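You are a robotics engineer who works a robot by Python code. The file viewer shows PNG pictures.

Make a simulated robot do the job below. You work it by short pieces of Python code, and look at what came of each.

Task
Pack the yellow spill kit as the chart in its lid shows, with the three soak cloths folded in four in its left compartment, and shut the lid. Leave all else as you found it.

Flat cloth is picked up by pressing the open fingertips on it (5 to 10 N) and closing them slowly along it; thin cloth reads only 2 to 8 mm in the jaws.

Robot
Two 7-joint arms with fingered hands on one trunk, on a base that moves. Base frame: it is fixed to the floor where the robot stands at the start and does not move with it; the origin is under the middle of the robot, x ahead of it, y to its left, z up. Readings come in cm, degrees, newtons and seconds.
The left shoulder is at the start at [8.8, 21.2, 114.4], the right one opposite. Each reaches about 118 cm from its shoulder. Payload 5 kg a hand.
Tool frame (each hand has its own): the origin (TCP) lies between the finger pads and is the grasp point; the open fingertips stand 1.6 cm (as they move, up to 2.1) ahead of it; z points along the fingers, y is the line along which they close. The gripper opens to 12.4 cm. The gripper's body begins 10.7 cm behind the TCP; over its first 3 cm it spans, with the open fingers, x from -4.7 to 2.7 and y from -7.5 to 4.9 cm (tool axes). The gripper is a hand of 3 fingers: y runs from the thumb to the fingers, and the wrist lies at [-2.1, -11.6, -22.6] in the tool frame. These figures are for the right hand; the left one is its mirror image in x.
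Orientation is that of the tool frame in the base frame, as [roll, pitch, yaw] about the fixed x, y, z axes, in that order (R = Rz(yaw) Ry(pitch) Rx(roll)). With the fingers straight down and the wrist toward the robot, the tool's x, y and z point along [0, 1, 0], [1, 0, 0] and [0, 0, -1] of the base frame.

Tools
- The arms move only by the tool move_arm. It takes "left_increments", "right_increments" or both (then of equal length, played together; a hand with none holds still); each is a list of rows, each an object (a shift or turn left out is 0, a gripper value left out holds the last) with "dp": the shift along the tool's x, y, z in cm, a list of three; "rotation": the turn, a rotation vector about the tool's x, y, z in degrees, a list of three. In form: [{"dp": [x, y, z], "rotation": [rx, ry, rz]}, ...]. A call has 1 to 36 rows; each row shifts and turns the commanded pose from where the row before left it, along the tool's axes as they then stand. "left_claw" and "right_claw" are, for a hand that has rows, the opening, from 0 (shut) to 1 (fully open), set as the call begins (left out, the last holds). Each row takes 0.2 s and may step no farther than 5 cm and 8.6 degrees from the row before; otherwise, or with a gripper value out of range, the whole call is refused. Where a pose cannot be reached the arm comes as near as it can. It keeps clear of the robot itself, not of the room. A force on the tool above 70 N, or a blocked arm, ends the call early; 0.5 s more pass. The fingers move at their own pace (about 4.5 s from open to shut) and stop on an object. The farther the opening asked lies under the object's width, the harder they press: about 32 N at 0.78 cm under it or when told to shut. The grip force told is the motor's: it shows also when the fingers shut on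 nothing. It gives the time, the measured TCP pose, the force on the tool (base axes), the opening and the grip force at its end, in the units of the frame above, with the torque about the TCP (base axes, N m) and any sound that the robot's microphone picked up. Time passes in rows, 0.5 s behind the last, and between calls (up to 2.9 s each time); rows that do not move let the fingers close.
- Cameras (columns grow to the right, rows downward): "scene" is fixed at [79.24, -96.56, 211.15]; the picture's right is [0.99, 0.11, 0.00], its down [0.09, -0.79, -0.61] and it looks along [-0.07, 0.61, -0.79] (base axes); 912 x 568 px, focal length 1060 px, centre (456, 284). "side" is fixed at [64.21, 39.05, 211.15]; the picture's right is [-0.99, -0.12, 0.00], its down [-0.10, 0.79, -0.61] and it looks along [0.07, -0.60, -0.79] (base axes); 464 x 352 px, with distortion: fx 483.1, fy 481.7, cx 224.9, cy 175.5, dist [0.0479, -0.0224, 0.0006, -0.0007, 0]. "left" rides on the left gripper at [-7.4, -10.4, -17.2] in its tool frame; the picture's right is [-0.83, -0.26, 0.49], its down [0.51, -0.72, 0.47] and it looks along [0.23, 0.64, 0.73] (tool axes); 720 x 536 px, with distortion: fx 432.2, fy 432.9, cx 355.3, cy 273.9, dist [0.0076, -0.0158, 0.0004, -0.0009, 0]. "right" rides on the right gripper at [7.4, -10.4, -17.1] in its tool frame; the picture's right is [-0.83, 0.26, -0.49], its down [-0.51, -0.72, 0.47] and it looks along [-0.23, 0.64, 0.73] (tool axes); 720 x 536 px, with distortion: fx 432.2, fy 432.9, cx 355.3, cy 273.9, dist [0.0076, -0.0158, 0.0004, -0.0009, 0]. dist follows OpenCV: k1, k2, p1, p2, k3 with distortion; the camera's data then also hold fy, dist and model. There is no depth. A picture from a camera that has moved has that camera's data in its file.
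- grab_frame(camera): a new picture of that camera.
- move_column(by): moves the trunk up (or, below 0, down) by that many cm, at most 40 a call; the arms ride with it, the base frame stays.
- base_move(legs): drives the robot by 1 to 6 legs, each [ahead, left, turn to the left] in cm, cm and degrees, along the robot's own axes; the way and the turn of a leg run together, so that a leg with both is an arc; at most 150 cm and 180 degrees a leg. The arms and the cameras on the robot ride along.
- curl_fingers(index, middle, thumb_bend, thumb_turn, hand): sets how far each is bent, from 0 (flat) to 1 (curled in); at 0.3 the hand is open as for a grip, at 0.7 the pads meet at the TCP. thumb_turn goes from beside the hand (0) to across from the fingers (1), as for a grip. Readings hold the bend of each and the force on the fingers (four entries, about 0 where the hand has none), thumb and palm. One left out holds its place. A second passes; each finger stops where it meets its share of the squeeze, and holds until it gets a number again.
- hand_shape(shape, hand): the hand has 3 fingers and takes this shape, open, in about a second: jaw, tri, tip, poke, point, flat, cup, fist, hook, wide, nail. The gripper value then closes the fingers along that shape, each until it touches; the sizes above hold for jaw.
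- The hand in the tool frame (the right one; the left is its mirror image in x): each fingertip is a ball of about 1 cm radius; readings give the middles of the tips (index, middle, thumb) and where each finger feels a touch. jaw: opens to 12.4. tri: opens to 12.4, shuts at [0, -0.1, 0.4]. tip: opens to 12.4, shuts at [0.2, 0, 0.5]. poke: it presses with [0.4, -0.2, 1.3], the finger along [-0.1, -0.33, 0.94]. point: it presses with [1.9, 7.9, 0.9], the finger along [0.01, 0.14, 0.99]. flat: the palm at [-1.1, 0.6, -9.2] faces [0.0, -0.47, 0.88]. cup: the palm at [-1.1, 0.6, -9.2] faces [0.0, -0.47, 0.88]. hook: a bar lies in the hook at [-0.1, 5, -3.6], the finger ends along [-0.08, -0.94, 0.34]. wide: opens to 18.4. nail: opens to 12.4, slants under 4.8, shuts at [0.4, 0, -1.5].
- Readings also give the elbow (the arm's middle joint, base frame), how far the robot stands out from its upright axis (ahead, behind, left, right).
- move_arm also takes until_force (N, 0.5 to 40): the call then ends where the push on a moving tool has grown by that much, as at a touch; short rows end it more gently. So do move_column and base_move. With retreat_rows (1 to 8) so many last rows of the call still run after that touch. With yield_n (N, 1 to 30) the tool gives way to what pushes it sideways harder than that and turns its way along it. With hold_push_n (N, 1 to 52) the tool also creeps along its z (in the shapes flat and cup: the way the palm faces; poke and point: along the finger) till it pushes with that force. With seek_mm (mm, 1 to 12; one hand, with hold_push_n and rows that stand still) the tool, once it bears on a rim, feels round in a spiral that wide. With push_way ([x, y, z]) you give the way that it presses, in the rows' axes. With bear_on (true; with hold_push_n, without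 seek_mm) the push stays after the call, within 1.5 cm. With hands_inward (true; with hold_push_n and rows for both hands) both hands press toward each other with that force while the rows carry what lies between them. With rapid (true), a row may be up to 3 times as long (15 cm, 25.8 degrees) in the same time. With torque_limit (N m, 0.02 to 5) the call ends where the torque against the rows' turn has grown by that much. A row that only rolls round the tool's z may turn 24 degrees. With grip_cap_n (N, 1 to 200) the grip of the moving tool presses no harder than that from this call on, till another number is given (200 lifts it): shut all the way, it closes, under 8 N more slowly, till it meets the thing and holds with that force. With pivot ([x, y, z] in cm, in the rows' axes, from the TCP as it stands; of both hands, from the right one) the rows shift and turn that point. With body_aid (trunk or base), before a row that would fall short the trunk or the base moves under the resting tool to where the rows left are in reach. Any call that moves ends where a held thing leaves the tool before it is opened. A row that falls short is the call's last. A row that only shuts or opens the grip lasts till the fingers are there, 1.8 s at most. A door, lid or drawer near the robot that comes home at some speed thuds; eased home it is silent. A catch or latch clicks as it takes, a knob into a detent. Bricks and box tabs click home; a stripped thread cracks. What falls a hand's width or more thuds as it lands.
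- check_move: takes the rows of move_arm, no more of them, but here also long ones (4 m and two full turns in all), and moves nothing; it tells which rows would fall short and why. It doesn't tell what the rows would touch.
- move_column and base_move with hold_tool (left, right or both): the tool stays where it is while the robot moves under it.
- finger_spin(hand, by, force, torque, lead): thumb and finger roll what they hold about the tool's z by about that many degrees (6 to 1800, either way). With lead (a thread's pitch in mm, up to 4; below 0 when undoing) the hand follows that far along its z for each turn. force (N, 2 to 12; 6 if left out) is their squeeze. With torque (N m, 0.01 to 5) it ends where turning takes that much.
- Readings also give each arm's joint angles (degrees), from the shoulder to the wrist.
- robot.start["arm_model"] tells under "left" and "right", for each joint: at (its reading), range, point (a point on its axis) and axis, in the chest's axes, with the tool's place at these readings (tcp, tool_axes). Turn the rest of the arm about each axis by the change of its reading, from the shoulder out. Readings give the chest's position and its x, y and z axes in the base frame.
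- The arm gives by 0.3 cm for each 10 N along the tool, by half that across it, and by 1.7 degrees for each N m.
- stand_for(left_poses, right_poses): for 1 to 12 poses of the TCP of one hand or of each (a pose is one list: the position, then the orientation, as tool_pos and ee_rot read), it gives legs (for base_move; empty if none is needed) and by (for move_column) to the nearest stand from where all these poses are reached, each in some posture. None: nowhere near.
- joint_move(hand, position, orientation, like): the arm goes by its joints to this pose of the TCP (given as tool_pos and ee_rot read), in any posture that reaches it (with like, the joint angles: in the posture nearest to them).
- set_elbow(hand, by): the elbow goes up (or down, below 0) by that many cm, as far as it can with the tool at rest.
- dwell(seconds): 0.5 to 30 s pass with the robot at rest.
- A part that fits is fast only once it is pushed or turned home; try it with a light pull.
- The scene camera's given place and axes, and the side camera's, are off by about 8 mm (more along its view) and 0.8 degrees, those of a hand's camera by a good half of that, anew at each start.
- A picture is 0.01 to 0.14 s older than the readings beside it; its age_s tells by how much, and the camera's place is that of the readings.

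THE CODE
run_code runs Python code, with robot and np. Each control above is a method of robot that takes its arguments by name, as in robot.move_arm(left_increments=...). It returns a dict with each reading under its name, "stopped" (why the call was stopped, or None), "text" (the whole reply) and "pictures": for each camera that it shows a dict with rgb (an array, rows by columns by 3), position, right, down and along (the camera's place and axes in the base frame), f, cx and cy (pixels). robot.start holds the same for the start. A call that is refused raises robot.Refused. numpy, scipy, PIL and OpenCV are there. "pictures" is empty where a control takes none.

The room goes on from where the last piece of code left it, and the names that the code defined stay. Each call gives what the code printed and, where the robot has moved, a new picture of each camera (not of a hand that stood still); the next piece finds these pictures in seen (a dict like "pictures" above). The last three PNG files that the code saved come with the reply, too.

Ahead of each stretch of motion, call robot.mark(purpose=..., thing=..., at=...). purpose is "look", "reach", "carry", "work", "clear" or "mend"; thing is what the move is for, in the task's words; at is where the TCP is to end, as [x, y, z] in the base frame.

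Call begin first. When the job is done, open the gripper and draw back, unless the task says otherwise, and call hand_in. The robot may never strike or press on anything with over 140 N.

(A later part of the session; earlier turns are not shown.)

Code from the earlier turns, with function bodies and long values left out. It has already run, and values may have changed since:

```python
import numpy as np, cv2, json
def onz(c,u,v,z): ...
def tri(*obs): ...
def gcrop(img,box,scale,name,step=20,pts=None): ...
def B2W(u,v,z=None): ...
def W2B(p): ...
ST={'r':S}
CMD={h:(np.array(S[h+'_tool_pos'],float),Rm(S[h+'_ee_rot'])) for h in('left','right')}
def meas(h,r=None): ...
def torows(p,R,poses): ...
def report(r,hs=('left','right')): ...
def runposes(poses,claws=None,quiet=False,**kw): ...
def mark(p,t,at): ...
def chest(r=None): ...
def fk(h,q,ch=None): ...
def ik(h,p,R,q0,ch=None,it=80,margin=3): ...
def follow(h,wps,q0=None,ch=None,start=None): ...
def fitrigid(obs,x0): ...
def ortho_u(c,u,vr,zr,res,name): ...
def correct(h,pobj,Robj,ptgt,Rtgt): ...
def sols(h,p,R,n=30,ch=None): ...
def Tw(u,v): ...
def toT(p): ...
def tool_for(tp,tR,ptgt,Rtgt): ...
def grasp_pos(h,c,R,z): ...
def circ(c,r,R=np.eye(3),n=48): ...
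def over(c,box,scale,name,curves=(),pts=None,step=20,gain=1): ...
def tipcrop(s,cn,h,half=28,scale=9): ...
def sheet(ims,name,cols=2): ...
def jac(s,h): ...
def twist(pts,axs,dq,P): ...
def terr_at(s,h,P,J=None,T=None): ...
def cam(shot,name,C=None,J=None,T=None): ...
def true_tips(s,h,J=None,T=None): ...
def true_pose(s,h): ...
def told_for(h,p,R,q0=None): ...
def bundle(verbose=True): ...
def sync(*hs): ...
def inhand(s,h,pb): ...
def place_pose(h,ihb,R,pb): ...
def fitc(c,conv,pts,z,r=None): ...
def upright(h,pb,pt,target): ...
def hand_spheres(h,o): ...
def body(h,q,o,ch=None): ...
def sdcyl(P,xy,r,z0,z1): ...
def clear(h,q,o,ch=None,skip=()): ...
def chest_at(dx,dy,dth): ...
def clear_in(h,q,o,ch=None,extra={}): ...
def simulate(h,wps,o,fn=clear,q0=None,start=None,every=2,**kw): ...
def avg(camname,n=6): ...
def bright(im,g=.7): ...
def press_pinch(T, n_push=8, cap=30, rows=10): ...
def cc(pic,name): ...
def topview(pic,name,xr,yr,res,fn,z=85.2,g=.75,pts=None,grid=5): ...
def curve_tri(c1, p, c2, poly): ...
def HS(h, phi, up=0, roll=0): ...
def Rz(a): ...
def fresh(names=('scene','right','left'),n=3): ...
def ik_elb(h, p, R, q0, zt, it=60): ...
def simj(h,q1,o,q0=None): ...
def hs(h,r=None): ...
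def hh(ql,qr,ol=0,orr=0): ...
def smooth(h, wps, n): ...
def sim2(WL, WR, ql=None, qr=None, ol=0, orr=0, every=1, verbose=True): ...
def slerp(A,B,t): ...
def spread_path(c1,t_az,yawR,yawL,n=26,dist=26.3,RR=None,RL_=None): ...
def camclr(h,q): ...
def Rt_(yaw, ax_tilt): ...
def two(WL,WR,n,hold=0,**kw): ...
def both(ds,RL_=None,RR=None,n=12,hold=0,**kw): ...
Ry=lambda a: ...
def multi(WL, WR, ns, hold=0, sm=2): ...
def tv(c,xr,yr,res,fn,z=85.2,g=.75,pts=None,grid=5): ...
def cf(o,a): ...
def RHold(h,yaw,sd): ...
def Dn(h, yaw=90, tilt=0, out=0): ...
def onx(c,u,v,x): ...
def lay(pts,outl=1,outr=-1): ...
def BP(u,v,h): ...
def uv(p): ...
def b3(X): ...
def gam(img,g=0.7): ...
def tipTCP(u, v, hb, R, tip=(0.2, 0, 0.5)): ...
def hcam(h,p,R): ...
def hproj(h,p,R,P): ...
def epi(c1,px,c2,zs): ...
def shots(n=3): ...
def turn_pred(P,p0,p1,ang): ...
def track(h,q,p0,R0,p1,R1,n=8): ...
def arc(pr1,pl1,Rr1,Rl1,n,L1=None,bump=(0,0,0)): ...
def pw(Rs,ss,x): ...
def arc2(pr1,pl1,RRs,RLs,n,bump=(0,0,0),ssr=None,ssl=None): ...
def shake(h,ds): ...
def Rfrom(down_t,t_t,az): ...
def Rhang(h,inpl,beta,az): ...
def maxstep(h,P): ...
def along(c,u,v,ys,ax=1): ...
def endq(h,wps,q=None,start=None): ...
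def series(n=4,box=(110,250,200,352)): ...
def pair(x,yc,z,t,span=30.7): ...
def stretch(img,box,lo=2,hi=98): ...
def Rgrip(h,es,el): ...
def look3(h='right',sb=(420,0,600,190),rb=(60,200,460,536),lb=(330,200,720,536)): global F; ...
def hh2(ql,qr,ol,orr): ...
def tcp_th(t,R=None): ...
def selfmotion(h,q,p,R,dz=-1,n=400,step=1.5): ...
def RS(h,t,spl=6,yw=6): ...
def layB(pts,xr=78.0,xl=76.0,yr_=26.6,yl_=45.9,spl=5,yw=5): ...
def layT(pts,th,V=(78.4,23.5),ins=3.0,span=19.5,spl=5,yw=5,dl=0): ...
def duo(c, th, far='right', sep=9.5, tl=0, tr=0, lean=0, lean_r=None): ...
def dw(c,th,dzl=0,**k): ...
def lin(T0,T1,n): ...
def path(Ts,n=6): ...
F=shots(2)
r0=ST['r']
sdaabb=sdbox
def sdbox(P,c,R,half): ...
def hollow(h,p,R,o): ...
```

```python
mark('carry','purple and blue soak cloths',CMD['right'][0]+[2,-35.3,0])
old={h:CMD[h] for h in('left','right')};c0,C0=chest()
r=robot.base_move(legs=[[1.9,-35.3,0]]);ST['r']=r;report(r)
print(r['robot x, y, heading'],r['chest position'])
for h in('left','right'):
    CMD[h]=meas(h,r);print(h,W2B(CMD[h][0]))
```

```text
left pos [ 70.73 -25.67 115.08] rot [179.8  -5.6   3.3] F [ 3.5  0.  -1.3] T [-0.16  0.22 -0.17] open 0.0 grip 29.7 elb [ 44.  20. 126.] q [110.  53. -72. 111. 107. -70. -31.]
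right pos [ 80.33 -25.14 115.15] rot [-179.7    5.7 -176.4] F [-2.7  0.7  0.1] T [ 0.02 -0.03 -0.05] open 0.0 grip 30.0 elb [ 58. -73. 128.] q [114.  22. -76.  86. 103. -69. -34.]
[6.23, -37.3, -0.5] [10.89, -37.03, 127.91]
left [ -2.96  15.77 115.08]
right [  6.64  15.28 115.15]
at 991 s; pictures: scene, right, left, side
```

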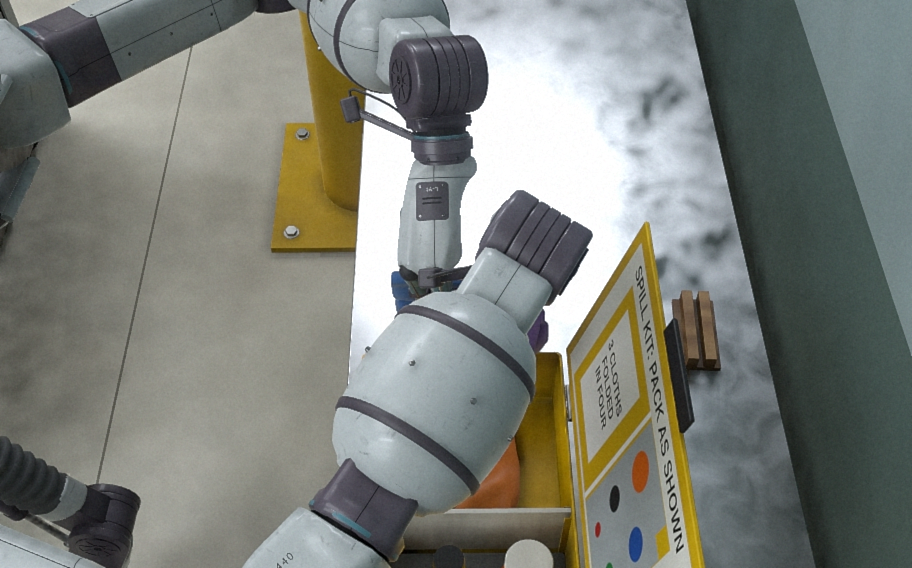

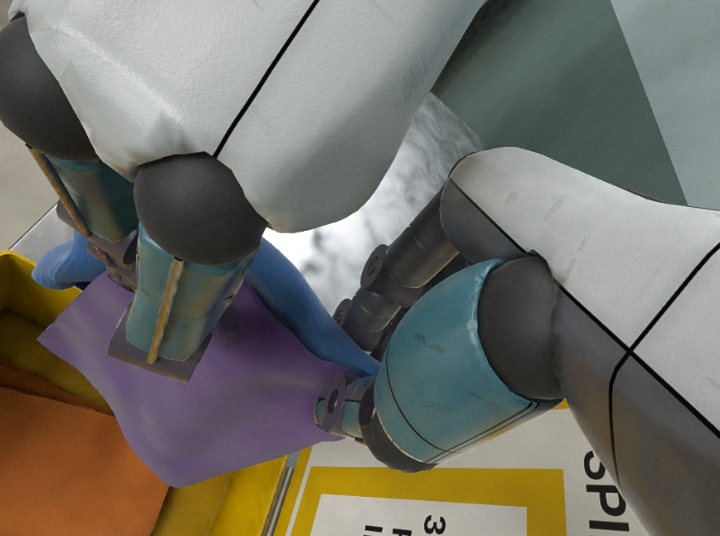

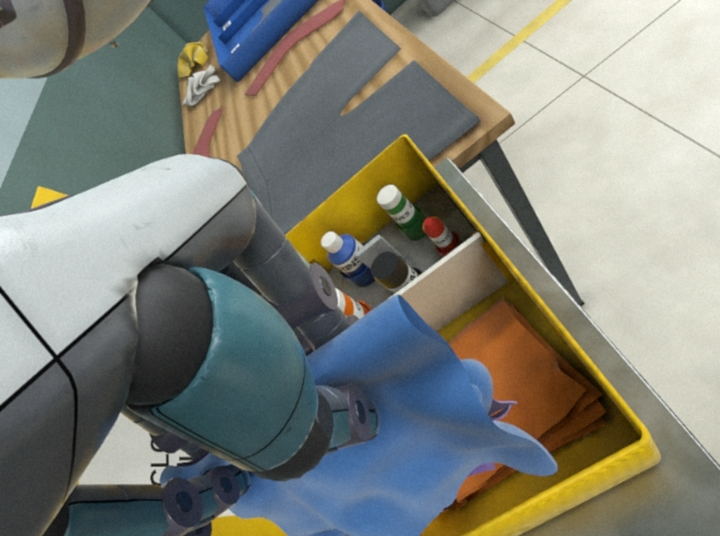

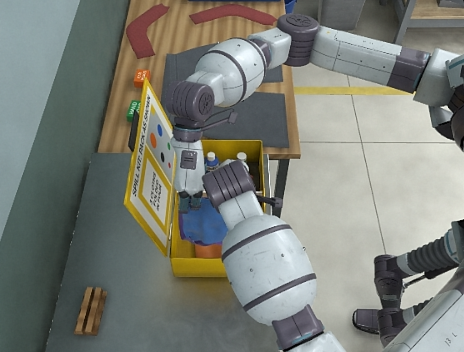

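```python
F=shots(2)
for c,px in[('left',(644,436)),('left',(405,138)),('left',(478,235)),('left',(398,294)),('right',(3,253))]:
    print(c,px,np.round(W2B(onz(F[c],*px,96.4)),1))
for px in[(503,299),(600,397),(604,415),(457,503),(450,340)]:
    print('orange',np.round(W2B(onz(F['left'],*px,86.2)),1))
for px in[(168,492),(152,533),(110,415),(0,388)]:
    print('orange R',np.round(W2B(onz(F['right'],*px,86.2)),1))
gcrop(gam(F['side']['rgb'],.8),(150,130,300,290),6,'sd.png')
Ws=[duo(B2W(2,16,108.5),6.1,lean=-6,tl=3,tr=3),duo(B2W(2,20.3,104.3),6.1,lean=-6,tl=7,tr=7),duo(B2W(2,20.3,102.6),6.1,lean=-6,tl=7,tr=7)]
A,B=two([w['left'] for w in Ws],[w['right'] for w in Ws],14)
print(maxstep('left',A),maxstep('right',B))
ql,qr=sim2(A,B,every=99);print(camclr('left',ql),camclr('right',qr))
print(hollow('left',*A[-1],0),hollow('right',*B[-1],0))
```

```text
left (644, 436) [-12.6  20.4  96.4]
left (405, 138) [-12.6 -20.1  96.4]
left (478, 235) [-12.2  -0.8  96.4]
left (398, 294) [-2.4 -0.8 96.4]
right (3, 253) [-12.8  20.4  96.4]
orange [-10.2   0.7  86.2]
orange [-12.   14.4  86.2]
orange [-11.3  15.9  86.2]
orange [ 4.8 16.3 86.2]
orange [-2.6  1.3 86.2]
orange R [ 7.3 12.  86.2]
orange R [ 7.6  8.8 86.2]
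orange R [-0.4 15.9 86.2]
orange R [-8.8 14.5 86.2]
(np.float64(1.62), np.float64(1.11)) (np.float64(1.64), np.float64(1.1))
0 L [ 71. -26. 115.] [110.  53. -72. 111. 107. -70. -31.] [ 44.  20. 126.] R [ 80. -25. 115.] [114.  22. -77.  86. 103. -69. -34.] [ 58. -73. 128.] hh 3.3
13 L [ 70. -21. 103.] [104.  57. -78. 114.  96. -66. -31.] [ 42.  22. 123.] R [ 80. -20. 103.] [103.  20. -78.  85. 101. -58. -41.] [ 58. -72. 119.] hh 3.2
{'Lbox': (4.4, 13), 'Rlid': (5.3, 13), 'Rbox': (4.6, 13), 'hh': (3.2, 4), 'ikL': (-0.0, 0), 'ikR': (-0.0, 0)}
3.4 3.5
{'div': 17.8, 'left': 4.5, 'front': 9.6, 'back': 13.8} {'div': 18.6, 'left': 4.6, 'front': 18.4, 'back': 6.2}
at 995 s; pictures: sd.png
```

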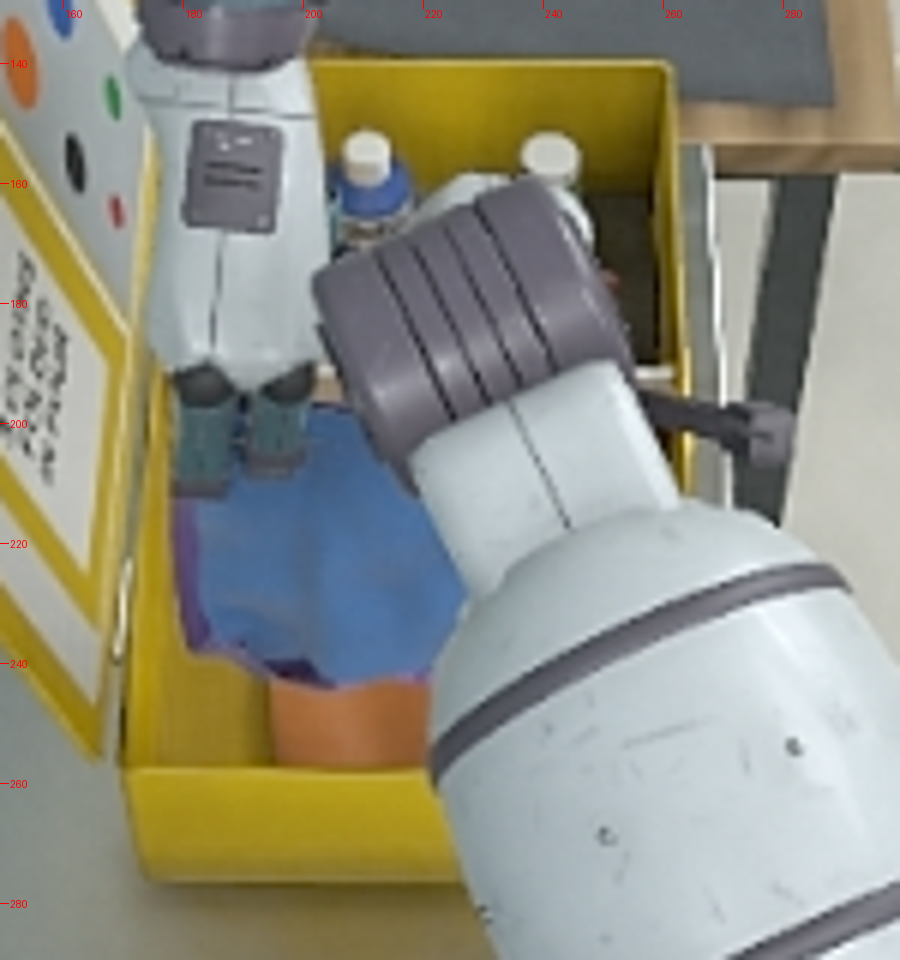

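```python
Ws=[duo(B2W(2,14.8,107.8),6.1,lean=-6,tl=1,tr=1),duo(B2W(2,20.3,104.6),6.1,lean=-6,tl=7,tr=7),duo(B2W(2,20.5,102.3),6.1,lean=-6,tl=7,tr=7)]
A,B=two([w['left'] for w in Ws],[w['right'] for w in Ws],16)
print(maxstep('left',A),maxstep('right',B))
c=robot.check_move(left_increments=torows(*CMD['left'],A),right_increments=torows(*CMD['right'],B))['text']
assert c.startswith('every row'),c
mark('carry','purple and blue soak cloths',B[-1][0])
r=runposes({'left':A,'right':B})
for h in('left','right'): print(h,W2B(meas(h,r)[0]))
F=shots(2)
gcrop(gam(F['left']['rgb'],.8),(200,150,720,536),2.0,'l.png')
gcrop(gam(F['right']['rgb'],.6),(0,150,420,536),2.2,'r.png')
gcrop(gam(F['side']['rgb'],.8),(150,160,300,290),6,'sd.png')
```

```text
(np.float64(1.53), np.float64(1.36)) (np.float64(1.54), np.float64(1.36))
left pos [ 70.55 -21.06 102.27] rot [-173.3   -6.     5.9] F [ 1.2  0.  -0.9] T [-0.12  0.15 -0.1 ] open 0.0 grip 30.1 elb [ 42.  22. 123.] q [104.  57. -78. 114.  96. -66. -32.]
right pos [ 79.92 -20.08 102.3 ] rot [ 172.9    6.  -173.8] F [-0.9 -0.1  0.3] T [ 0.02 -0.04 -0.06] open 0.0 grip 30.1 elb [ 58. -72. 118.] q [103.  20. -78.  85. 101. -58. -41.]
  | left joints allow a turn about the tool's z of: [80.0, -160.0] | right joints allow a turn about the tool's z of: [90.0, -140.0]
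left [ -2.65  20.37 102.27]
right [  6.77  20.35 102.3 ]
at 1002 s; pictures: scene, right, left, side, l.png, r.png, sd.png
```

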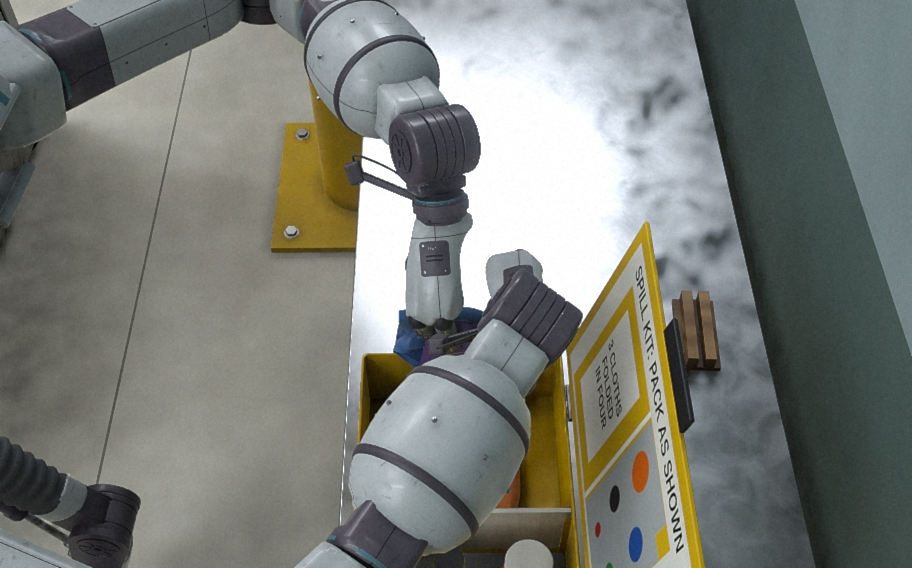

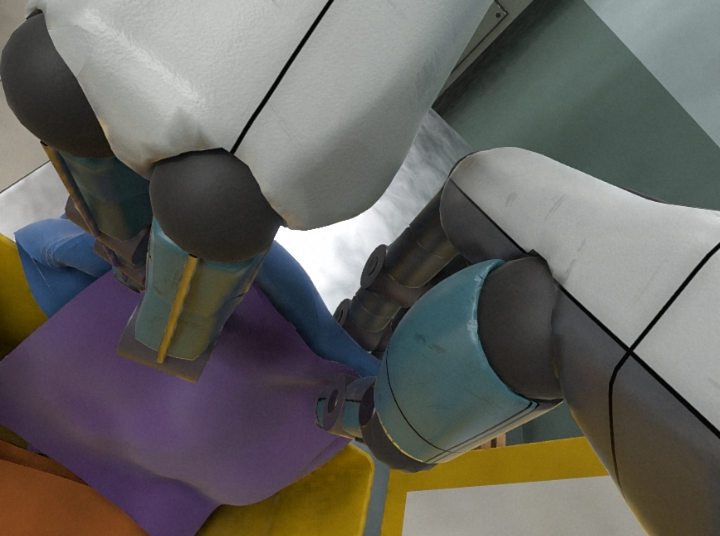

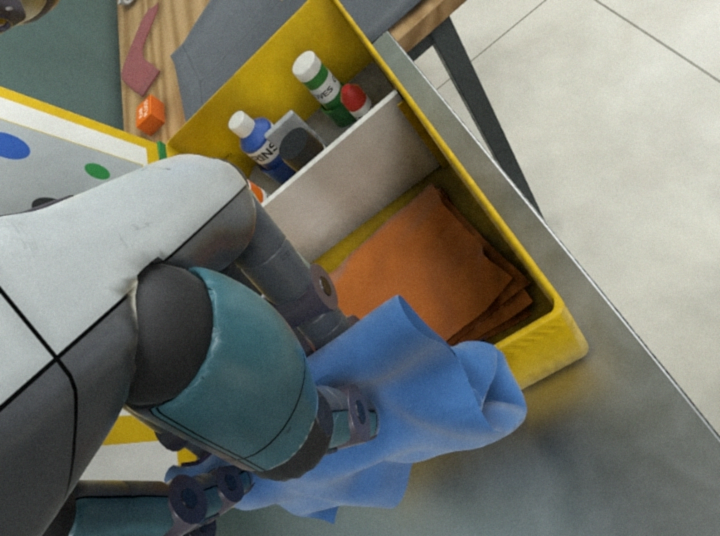

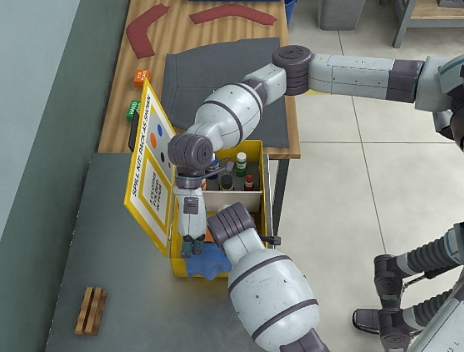

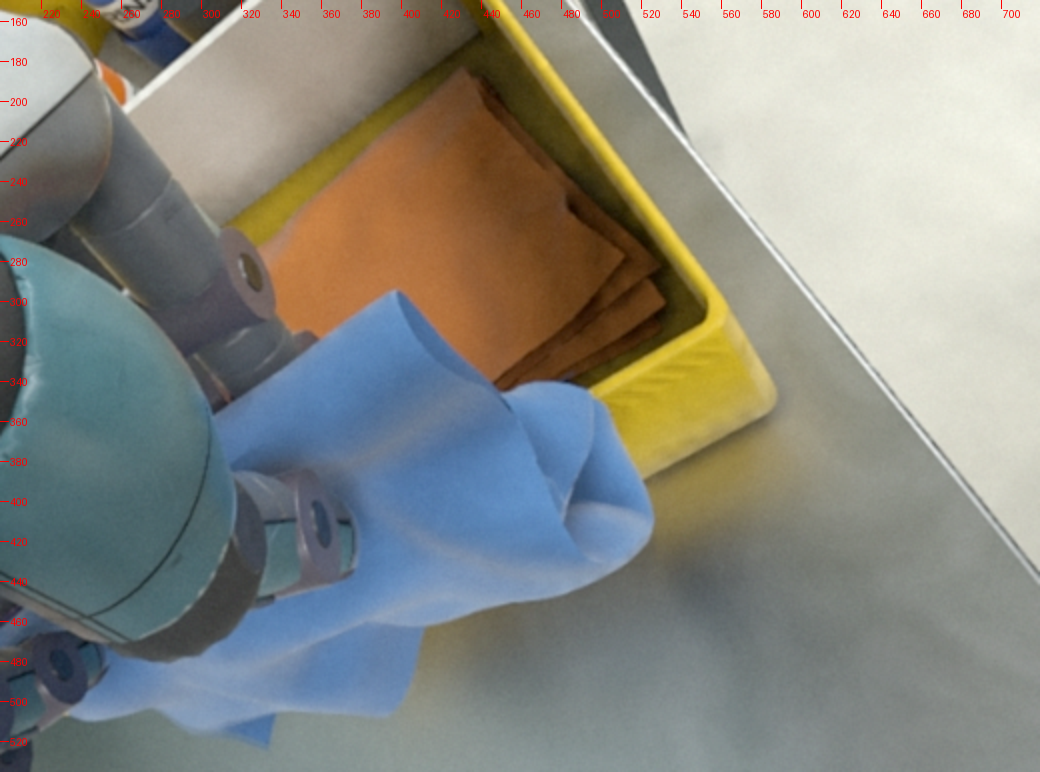

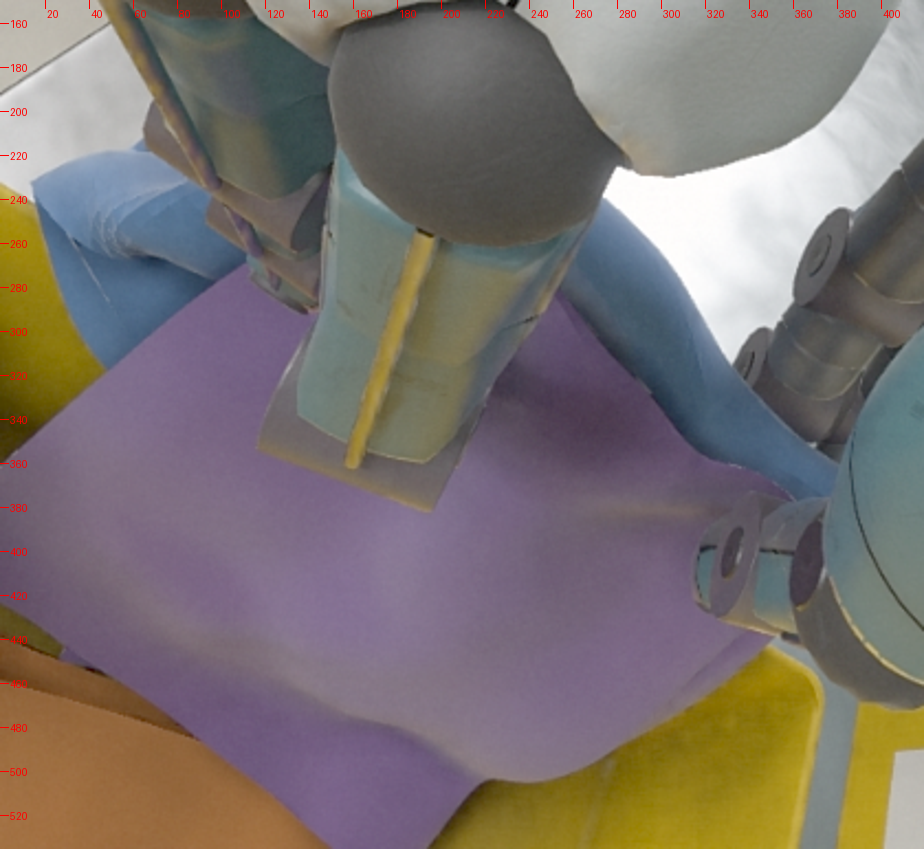

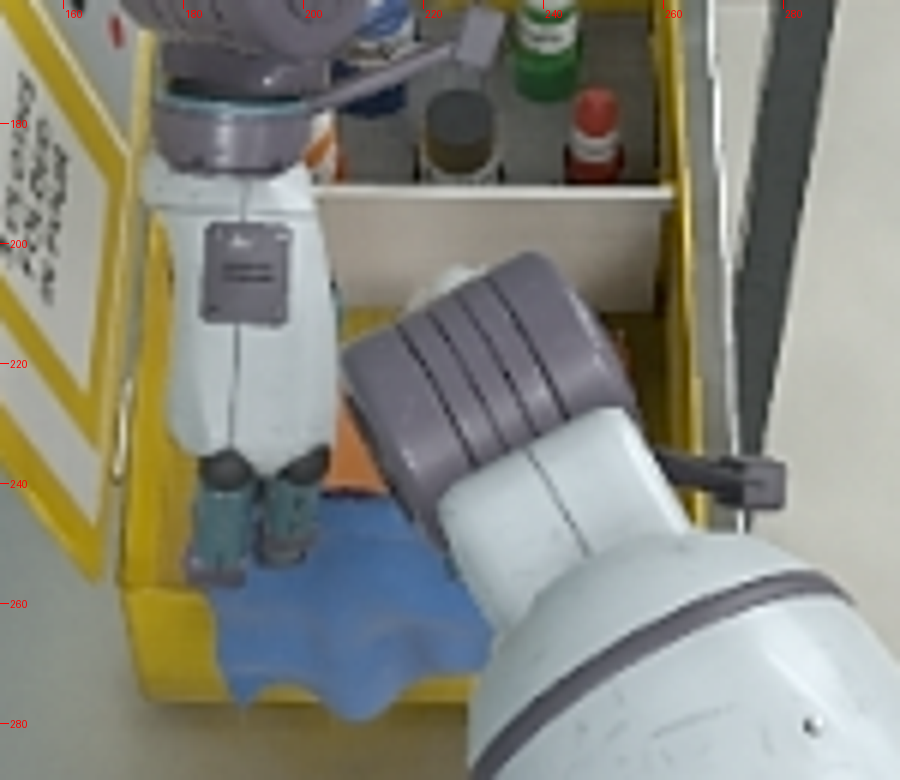

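```python
for px in[(0,425),(28,448),(60,466),(100,492),(150,535),(195,535),(217,503),(250,504),(300,478)]:
    print(px,[np.round(W2B(onz(F['right'],*px,z)),1) for z in(86.3,88,90)])
for px in[(333,523),(395,506),(525,415),(280,515)]:
    print('B',px,[np.round(W2B(onz(F['left'],*px,z)),1) for z in(91,93,95,97)])
print(W2B(tri((F['left'],333,523),(F['side'],190,277.5))[0]),W2B(tri((F['left'],395,506),(F['side'],209,279))[0]))
```

```text
(0, 425) [array([-5.3, 16.8, 86.3]), array([-5.1, 16.4, 88. ]), array([-4.9, 15.9, 90. ])]
(28, 448) [array([-3.4, 16.4, 86.3]), array([-3.3, 16. , 88. ]), array([-3.2, 15.5, 90. ])]
(60, 466) [array([-1.4, 16.3, 86.3]), array([-1.4, 15.9, 88. ]), array([-1.5, 15.4, 90. ])]
(100, 492) [array([ 1.3, 15.9, 86.3]), array([ 1.1, 15.6, 88. ]), array([ 0.9, 15.1, 90. ])]
(150, 535) [array([ 5. , 15. , 86.3]), array([ 4.6, 14.7, 88. ]), array([ 4.2, 14.3, 90. ])]
(195, 535) [array([ 7.6, 15.9, 86.3]), array([ 7.1, 15.6, 88. ]), array([ 6.4, 15.1, 90. ])]
(217, 503) [array([ 8.1, 18.1, 86.3]), array([ 7.5, 17.6, 88. ]), array([ 6.9, 17. , 90. ])]
(250, 504) [array([10.3, 18.9, 86.3]), array([ 9.7, 18.4, 88. ]), array([ 8.8, 17.7, 90. ])]
(300, 478) [array([13.5, 22.1, 86.3]), array([12.6, 21.3, 88. ]), array([11.6, 20.5, 90. ])]
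B (333, 523) [array([ 7.8, 24. , 91. ]), array([ 6.4, 24.3, 93. ]), array([ 5. , 24.6, 95. ]), array([ 3.6, 24.9, 97. ])]
B (395, 506) [array([ 2.7, 24.8, 91. ]), array([ 1.7, 25. , 93. ]), array([ 0.6, 25.2, 95. ]), array([-0.4, 25.5, 97. ])]
B (525, 415) [array([-7.6, 23.4, 91. ]), array([-7.9, 23.8, 93. ]), array([-8.3, 24.1, 95. ]), array([-8.6, 24.4, 97. ])]
B (280, 515) [array([12.2, 21.9, 91. ]), array([10.5, 22.3, 93. ]), array([ 8.8, 22.8, 95. ]), array([ 7.1, 23.2, 97. ])]
[ 7.49 24.07 91.44] [ 2.31 24.79 91.95]
at 1002 s; pictures: none, as the robot has not moved
```

```python
def dwr(c,th,dzr=0,**k):
    T=duo(c,th,**k); T['right']=(T['right'][0]+[0,0,dzr],T['right'][1]); return T
Ws=[dwr(B2W(2,16,102.5),6.1,1.6,lean=-6,tl=7,tr=7),dwr(B2W(2,10.3,101.5),6.1,1.2,lean=-6,tl=4,tr=4),dwr(B2W(2,6.2,97.6),6.1,.6,lean=-6,tl=-3,tr=-3),dwr(B2W(2,4.8,93),6.1,0,lean=-6,tl=-10,tr=-10),dwr(B2W(2,4.5,89.8),6.1,0,lean=-6,tl=-13,tr=-13)]
A,B=two([w['left'] for w in Ws],[w['right'] for w in Ws],22)
print(maxstep('left',A),maxstep('right',B))
ql,qr=sim2(A,B,every=99);print(camclr('left',ql),camclr('right',qr))
for a,b in zip(A,B): print(W2B(b[0]).round(1),hollow('left',*a,0)['div'],hollow('right',*b,0))
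c=robot.check_move(left_increments=torows(*CMD['left'],A),right_increments=torows(*CMD['right'],B))['text'];print(c[:80])
```

```text
(np.float64(1.77), np.float64(2.33)) (np.float64(1.87), np.float64(2.22))
0 L [ 70. -21. 102.] [104.  57. -79. 114.  96. -66. -31.] [ 42.  22. 123.] R [ 80. -20. 102.] [103.  20. -78.  85. 101. -58. -41.] [ 58. -72. 119.] hh 3.2
21 L [ 72. -37.  90.] [ 88.  46. -79. 107.  93. -41. -37.] [ 45.  16. 112.] R [ 82. -36.  90.] [102.  28. -87.  86.  90. -64. -42.] [ 56. -78. 118.] hh 3.2
{'Lbox': (-6.8, 21), 'Ltable': (3.3, 21), 'Rlid': (4.1, 12), 'Rbox': (-6.8, 20), 'Rtable': (3.0, 21), 'hh': (3.2, 0), 'ikL': (-0.0, 0), 'ikR': (-0.0, 0)}
5.2 2.9
[  6.7  20.2 102.4] 17.6 {'div': 18.4, 'left': 4.4, 'front': 18.3, 'back': 6.1}
[  6.7  19.9 102.6] 17.3 {'div': 18.2, 'left': 4.6, 'front': 18.4, 'back': 6.2}
[  6.7  19.3 102.8] 16.9 {'div': 17.9, 'left': 4.8, 'front': 18.4, 'back': 6.4}
[  6.7  18.6 103. ] 16.3 {'div': 17.5, 'left': 5.1, 'front': 18.5, 'back': 6.6}
[  6.7  17.8 103.4] 15.5 {'div': 17.0, 'left': 5.7, 'front': 18.6, 'back': 6.9}
[  6.7  16.6 103.6] 14.6 {'div': 16.3, 'left': 6.3, 'front': 18.7, 'back': 7.1}
[  6.7  15.2 103.7] 13.6 {'div': 15.4, 'left': 7.0, 'front': 18.7, 'back': 7.2}
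[  6.7  13.7 103.5] 12.4 {'div': 14.1, 'left': 7.8, 'front': 18.7, 'back': 7.0}
[  6.7  12.  103. ] 11.1 {'div': 12.5, 'left': 8.7, 'front': 18.5, 'back': 6.6}
[  6.7  10.4 102.3] 9.7 {'div': 10.8, 'left': 9.3, 'front': 18.3, 'back': 5.9}
[  6.7   8.9 101.1] 8.0 {'div': 9.0, 'left': 9.8, 'front': 18.0, 'back': 5.0}
[ 6.7  7.6 99.7] 6.3 {'div': 7.2, 'left': 9.8, 'front': 17.7, 'back': 4.1}
[ 6.7  6.6 98.3] 4.8 {'div': 5.6, 'left': 9.6, 'front': 17.4, 'back': 3.4}
[ 6.7  5.9 96.7] 3.5 {'div': 4.3, 'left': 9.5, 'front': 17.2, 'back': 3.2}
[ 6.7  5.4 95.2] 2.5 {'div': 3.5, 'left': 9.4, 'front': 16.7, 'back': 3.2}
[ 6.7  5.1 93.9] 1.7 {'div': 2.7, 'left': 9.5, 'front': 15.8, 'back': 3.2}
[ 6.7  4.8 92.7] 1.1 {'div': 2.2, 'left': 9.6, 'front': 15.0, 'back': 3.2}
[ 6.7  4.7 91.8] 0.9 {'div': 1.7, 'left': 9.5, 'front': 14.4, 'back': 3.2}
[ 6.7  4.6 91. ] 0.9 {'div': 1.4, 'left': 9.3, 'front': 13.8, 'back': 3.2}
[ 6.7  4.6 90.5] 0.9 {'div': 1.3, 'left': 9.2, 'front': 13.5, 'back': 3.2}
[ 6.7  4.5 90.1] 0.9 {'div': 1.3, 'left': 9.1, 'front': 13.2, 'back': 3.2}
[ 6.7  4.5 89.8] 0.9 {'div': 1.3, 'left': 9.0, 'front': 13.0, 'back': 3.2}
every row is in reach
left fingertips at the last pose, as now bent (base frame)
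at 1004 s; pictures: scene, side
```

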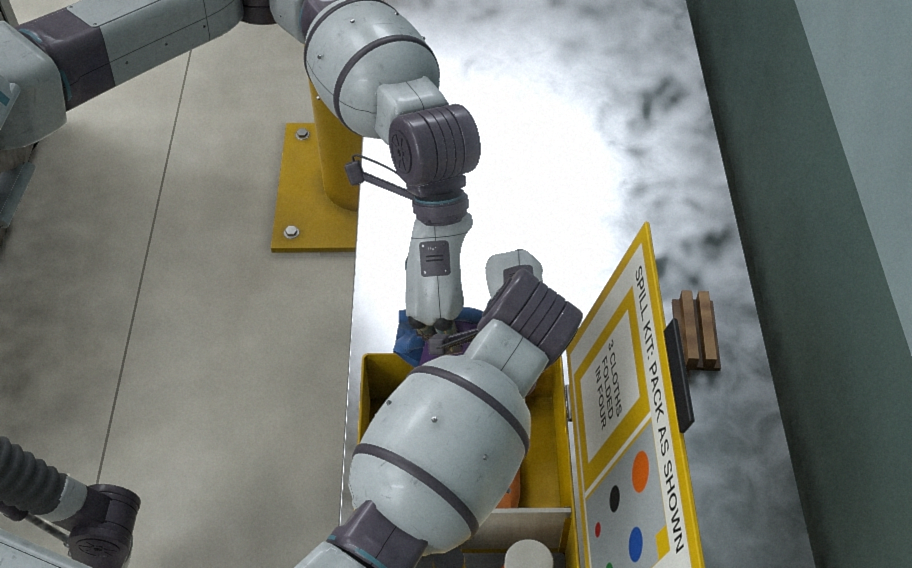

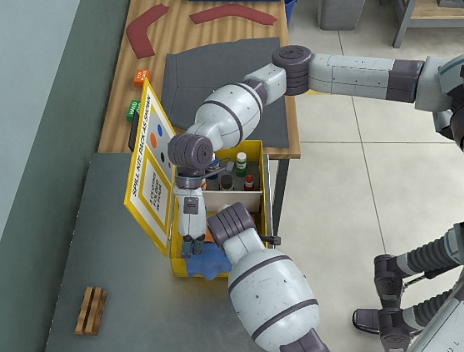

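```python
Ws=[dwr(B2W(2,16,102.0),6.1,2.0,lean=-6,tl=7,tr=7),dwr(B2W(2,10.3,101.0),6.1,1.6,lean=-6,tl=4,tr=4),dwr(B2W(2,5.7,96.6),6.1,.6,lean=-6,tl=-4,tr=-4)]
A,B=two([w['left'] for w in Ws],[w['right'] for w in Ws],17)
print(hollow('left',*A[-1],0),hollow('right',*B[-1],0))
mark('carry','purple and blue soak cloths',B2W(6.7,4.5,89.8))
r=runposes({'left':A,'right':B})
F=shots(2)
gcrop(gam(F['left']['rgb'],.8),(200,150,720,536),2.0,'l.png')
gcrop(gam(F['right']['rgb'],.6),(0,150,420,536),2.2,'r.png')
gcrop(gam(F['side']['rgb'],.8),(150,160,300,290),6,'sd.png')
```

```text
{'div': 3.5, 'left': 10.3, 'front': 7.8, 'back': 12.7} {'div': 4.3, 'left': 9.9, 'front': 17.3, 'back': 3.2}
left pos [ 72.07 -35.77  96.61] rot [176.3  -5.9   6.2] F [ 1.6  0.6 -0.8] T [-0.16  0.16 -0.13] open 0.0 grip 30.0 elb [ 48.  15. 117.] q [ 97.  45. -79. 110.  89. -53. -26.]
right pos [ 81.48 -34.81  97.17] rot [-176.1    6.  -173.8] F [-0.9  0.1  0.1] T [ 0.05 -0.02 -0.04] open 0.0 grip 30.0 elb [ 55. -80. 119.] q [102.  30. -80.  88.  98. -65. -45.]
  | left joints allow a turn about the tool's z of: [80.0, -140.0] | right joints allow a turn about the tool's z of: [80.0, -140.0]
at 1009 s; pictures: scene, right, left, side, l.png, r.png, sd.png
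```

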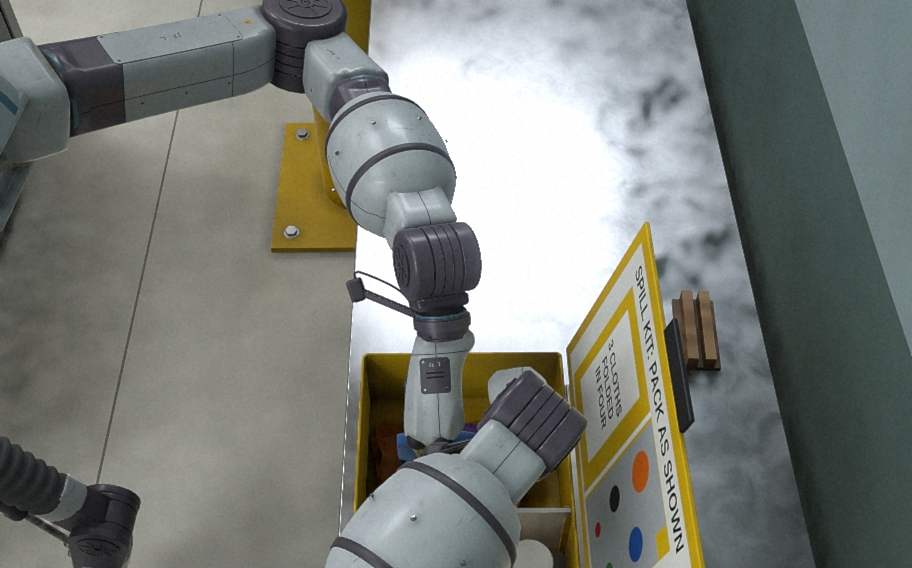

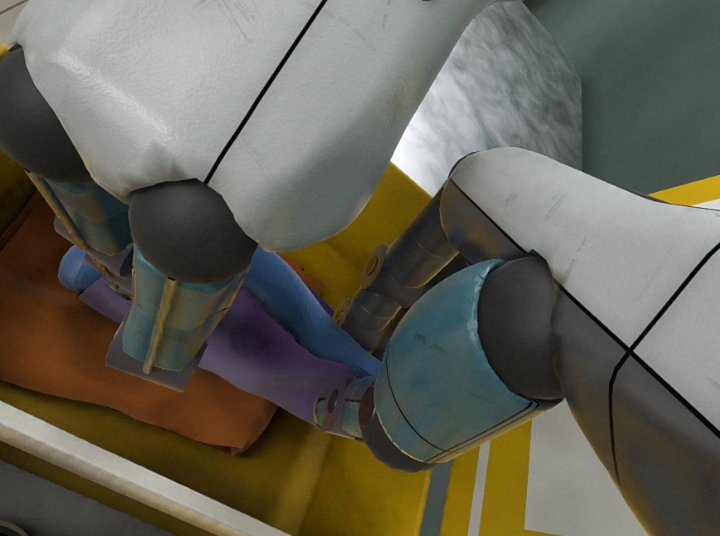

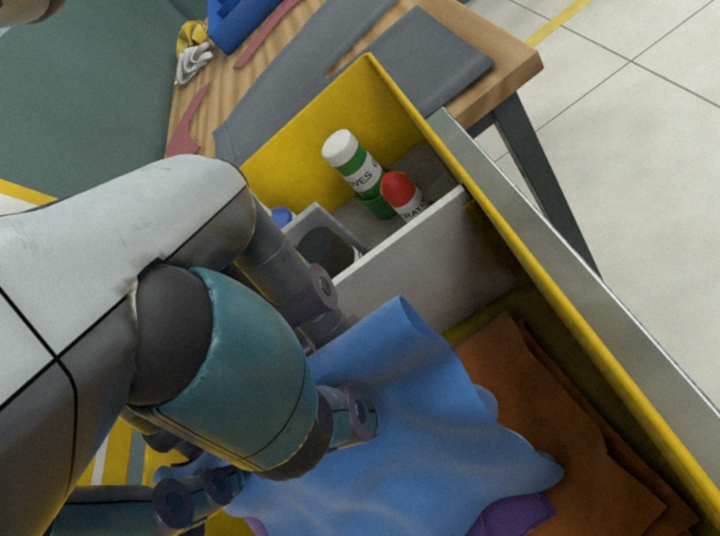

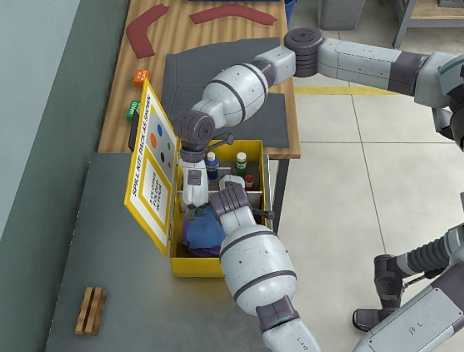

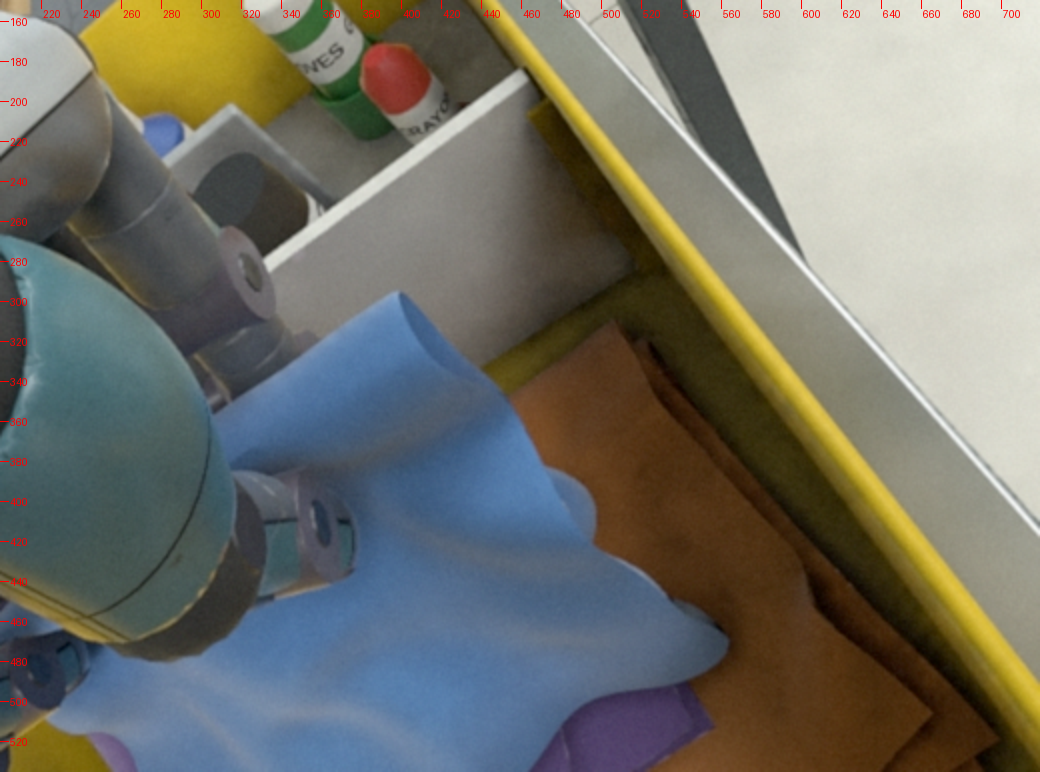

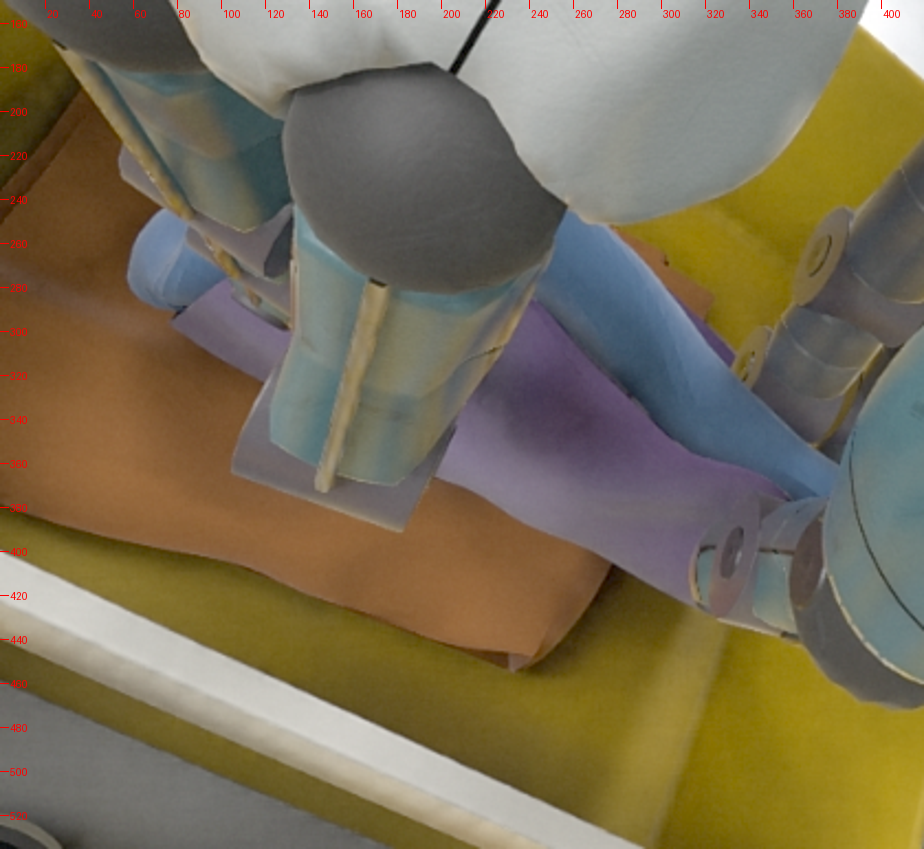

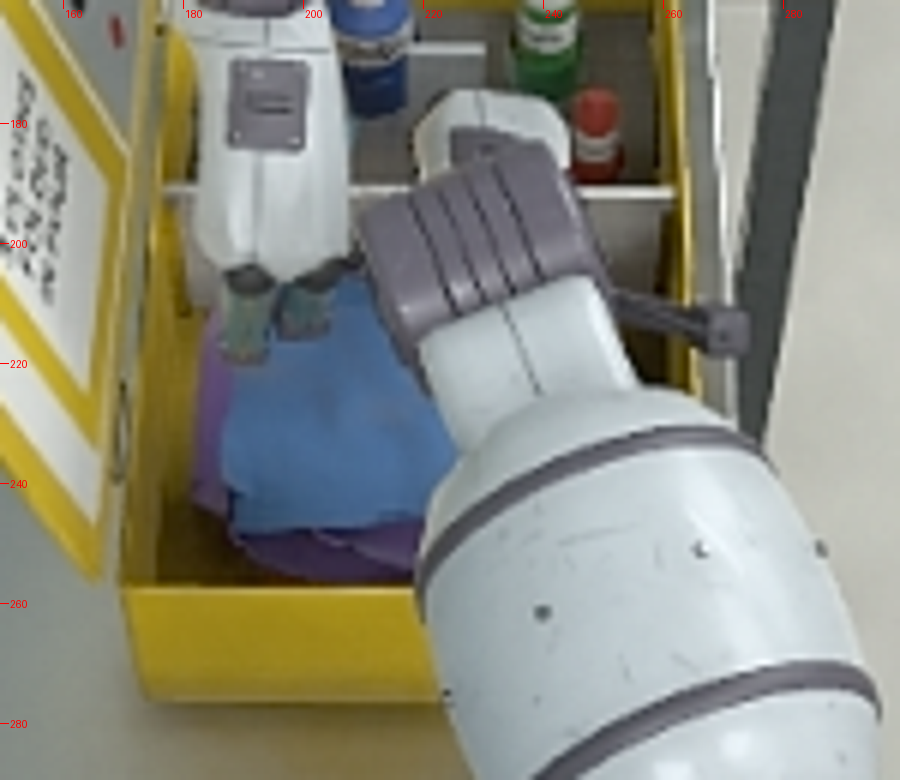

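```python
for px in[(555,513),(540,492),(525,535),(470,530),(565,470),(495,410),(250,520)]:
    print('L',px,[np.round(W2B(onz(F['left'],*px,z)),1) for z in(86.3,87.5,89)])
for px in[(78,296),(118,322),(200,367),(272,404),(313,422),(58,270),(322,298),(333,315),(233,453)]:
    print('R',px,[np.round(W2B(onz(F['right'],*px,z)),1) for z in(86.3,87.5,89)])
for px in[(182,243),(188,248),(192,253),(205,255.5),(218,255.5),(218,246),(189,248)]:
    print('side',px,[np.round(W2B(onz(F['side'],*px,z)),1) for z in(86.3,88)])
print('side rim check',W2B(onz(F['side'],169.5,257.5,96.5)))
```

```text
L (555, 513) [array([-6.8, 12. , 86.3]), array([-7.1, 12.2, 87.5]), array([-7.4, 12.5, 89. ])]
L (540, 492) [array([-6.6, 10.9, 86.3]), array([-6.9, 11.2, 87.5]), array([-7.2, 11.5, 89. ])]
L (525, 535) [array([-4.9, 12.4, 86.3]), array([-5.3, 12.6, 87.5]), array([-5.7, 12.8, 89. ])]
L (470, 530) [array([-2.2, 11.1, 86.3]), array([-2.7, 11.4, 87.5]), array([-3.3, 11.7, 89. ])]
L (565, 470) [array([-8.3, 10.5, 86.3]), array([-8.5, 10.8, 87.5]), array([-8.7, 11.1, 89. ])]
L (495, 410) [array([-6.5,  6.1, 86.3]), array([-6.7,  6.6, 87.5]), array([-7.1,  7.2, 89. ])]
L (250, 520) [array([14.2,  4.5, 86.3]), array([13. ,  5.1, 87.5]), array([11.5,  5.8, 89. ])]
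R (78, 296) [array([-6. ,  6.2, 86.3]), array([-5.9,  5.8, 87.5]), array([-5.7,  5.3, 89. ])]
R (118, 322) [array([-3.5,  6. , 86.3]), array([-3.4,  5.7, 87.5]), array([-3.4,  5.2, 89. ])]
R (200, 367) [array([ 1.9,  6.1, 86.3]), array([ 1.7,  5.7, 87.5]), array([ 1.5,  5.2, 89. ])]
R (272, 404) [array([ 7.2,  6.2, 86.3]), array([ 6.8,  5.9, 87.5]), array([ 6.3,  5.4, 89. ])]
R (313, 422) [array([10.5,  6.5, 86.3]), array([10. ,  6.1, 87.5]), array([ 9.3,  5.6, 89. ])]
R (58, 270) [array([-7.7,  6.9, 86.3]), array([-7.5,  6.5, 87.5]), array([-7.2,  6. , 89. ])]
R (322, 298) [array([ 7.4, 15.4, 86.3]), array([ 7. , 14.6, 87.5]), array([ 6.5, 13.6, 89. ])]
R (333, 315) [array([ 8.8, 14.6, 86.3]), array([ 8.4, 13.9, 87.5]), array([ 7.8, 12.9, 89. ])]
R (233, 453) [array([ 6.3,  2.5, 86.3]), array([ 5.9,  2.3, 87.5]), array([ 5.4,  2. , 89. ])]
side (182, 243) [array([10.9, 10.7, 86.3]), array([10.7, 11.7, 88. ])]
side (188, 248) [array([ 9. , 12.4, 86.3]), array([ 8.9, 13.3, 88. ])]
side (192, 253) [array([ 7.8, 14. , 86.3]), array([ 7.6, 14.9, 88. ])]
side (205, 255.5) [array([ 4. , 14.8, 86.3]), array([ 3.9, 15.6, 88. ])]
side (218, 255.5) [array([ 0.3, 14.7, 86.3]), array([ 0.2, 15.6, 88. ])]
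side (218, 246) [array([ 0.3, 11.6, 86.3]), array([ 0.3, 12.6, 88. ])]
side (189, 248) [array([ 8.7, 12.4, 86.3]), array([ 8.6, 13.3, 88. ])]
side rim check [12.77 20.79 96.5 ]
at 1009 s; pictures: none, as the robot has not moved
```

```python
Ws=[duo(B2W(2,10.5,104.5),6.1,lean=-6),duo(B2W(2,16,114),6.1,lean=-6),duo(B2W(2,22,116.8),6.1,lean=-6),duo(B2W(2,27,114.5),6.1,lean=-6,tl=3,tr=3),duo(B2W(2,27,107),6.1,lean=-6,tl=6,tr=6)]
A,B=two([w['left'] for w in Ws],[w['right'] for w in Ws],28)
print(maxstep('left',A),maxstep('right',B))
ql,qr=sim2(A,B,every=7);print(camclr('left',ql),camclr('right',qr))
q=ST['r']['right_joint angles'];q2=ST['r']['left_joint angles'];cc=[]
for a,b in zip(A,B):
    q,_,_=ik('right',*b,q);q2,_,_=ik('left',*a,q2);cc.append((camclr('left',q2),camclr('right',q)))
print(np.min(cc,0))
print(np.array([W2B(b[0]) for b in B]).round(1)[:,1:].tolist())
c=robot.check_move(left_increments=torows(*CMD['left'],A),right_increments=torows(*CMD['right'],B))['text'];print(c[:80])
```

```text
(np.float64(2.31), np.float64(1.02)) (np.float64(2.28), np.float64(1.02))
0 L [ 72. -35.  97.] [ 97.  46. -79. 110.  89. -53. -26.] [ 48.  15. 117.] R [ 81. -34.  98.] [103.  30. -80.  88.  98. -65. -45.] [ 55. -79. 119.] hh 3.2
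7 L [ 72. -32. 103.] [102.  48. -77. 112.  93. -59. -25.] [ 47.  17. 120.] R [ 81. -31. 103.] [105.  28. -78.  88. 100. -66. -42.] [ 56. -78. 121.] hh 3.2
14 L [ 71. -24. 115.] [109.  56. -71. 112. 105. -69. -30.] [ 43.  21. 126.] R [ 80. -23. 115.] [113.  19. -76.  84. 103. -70. -36.] [ 59. -71. 127.] hh 3.2
21 L [ 70. -14. 111.] [107.  64. -71. 113. 106. -72. -38.] [ 37.  25. 125.] R [ 79. -13. 111.] [110.  12. -77.  80. 100. -63. -34.] [ 60. -65. 124.] hh 3.2
27 L [ 70. -14. 107.] [105.  64. -73. 113. 103. -70. -38.] [ 37.  25. 124.] R [ 79. -13. 107.] [107.  13. -77.  81.  99. -60. -36.] [ 60. -66. 122.] hh 3.2
{'Lbox': (-1.1, 0), 'Rlid': (4.1, 0), 'Rbox': (-0.6, 0), 'hh': (3.2, 0), 'ikL': (-0.0, 0), 'ikR': (-0.0, 0)}
2.5 3.6
[2.2 2.7]
[[5.9, 97.5], [6.1, 97.8], [6.4, 98.3], [6.8, 98.9], [7.3, 99.7], [7.9, 100.5], [8.6, 101.7], [9.4, 102.9], [10.4, 104.4], [11.3, 106.0], [12.4, 107.7], [13.4, 109.5], [14.6, 111.4], [16.0, 113.2], [17.7, 114.7], [19.7, 115.7], [21.7, 116.2], [23.7, 116.0], [25.4, 115.1], [26.4, 113.8], [26.9, 112.3], [27.0, 111.0], [27.0, 109.9], [27.0, 109.0], [27.0, 108.3], [27.0, 107.8], [27.0, 107.4], [27.0, 107.0]]
every row is in reach
left fingertips at the last pose, as now bent (base frame)
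at 1012 s; pictures: scene, side
```

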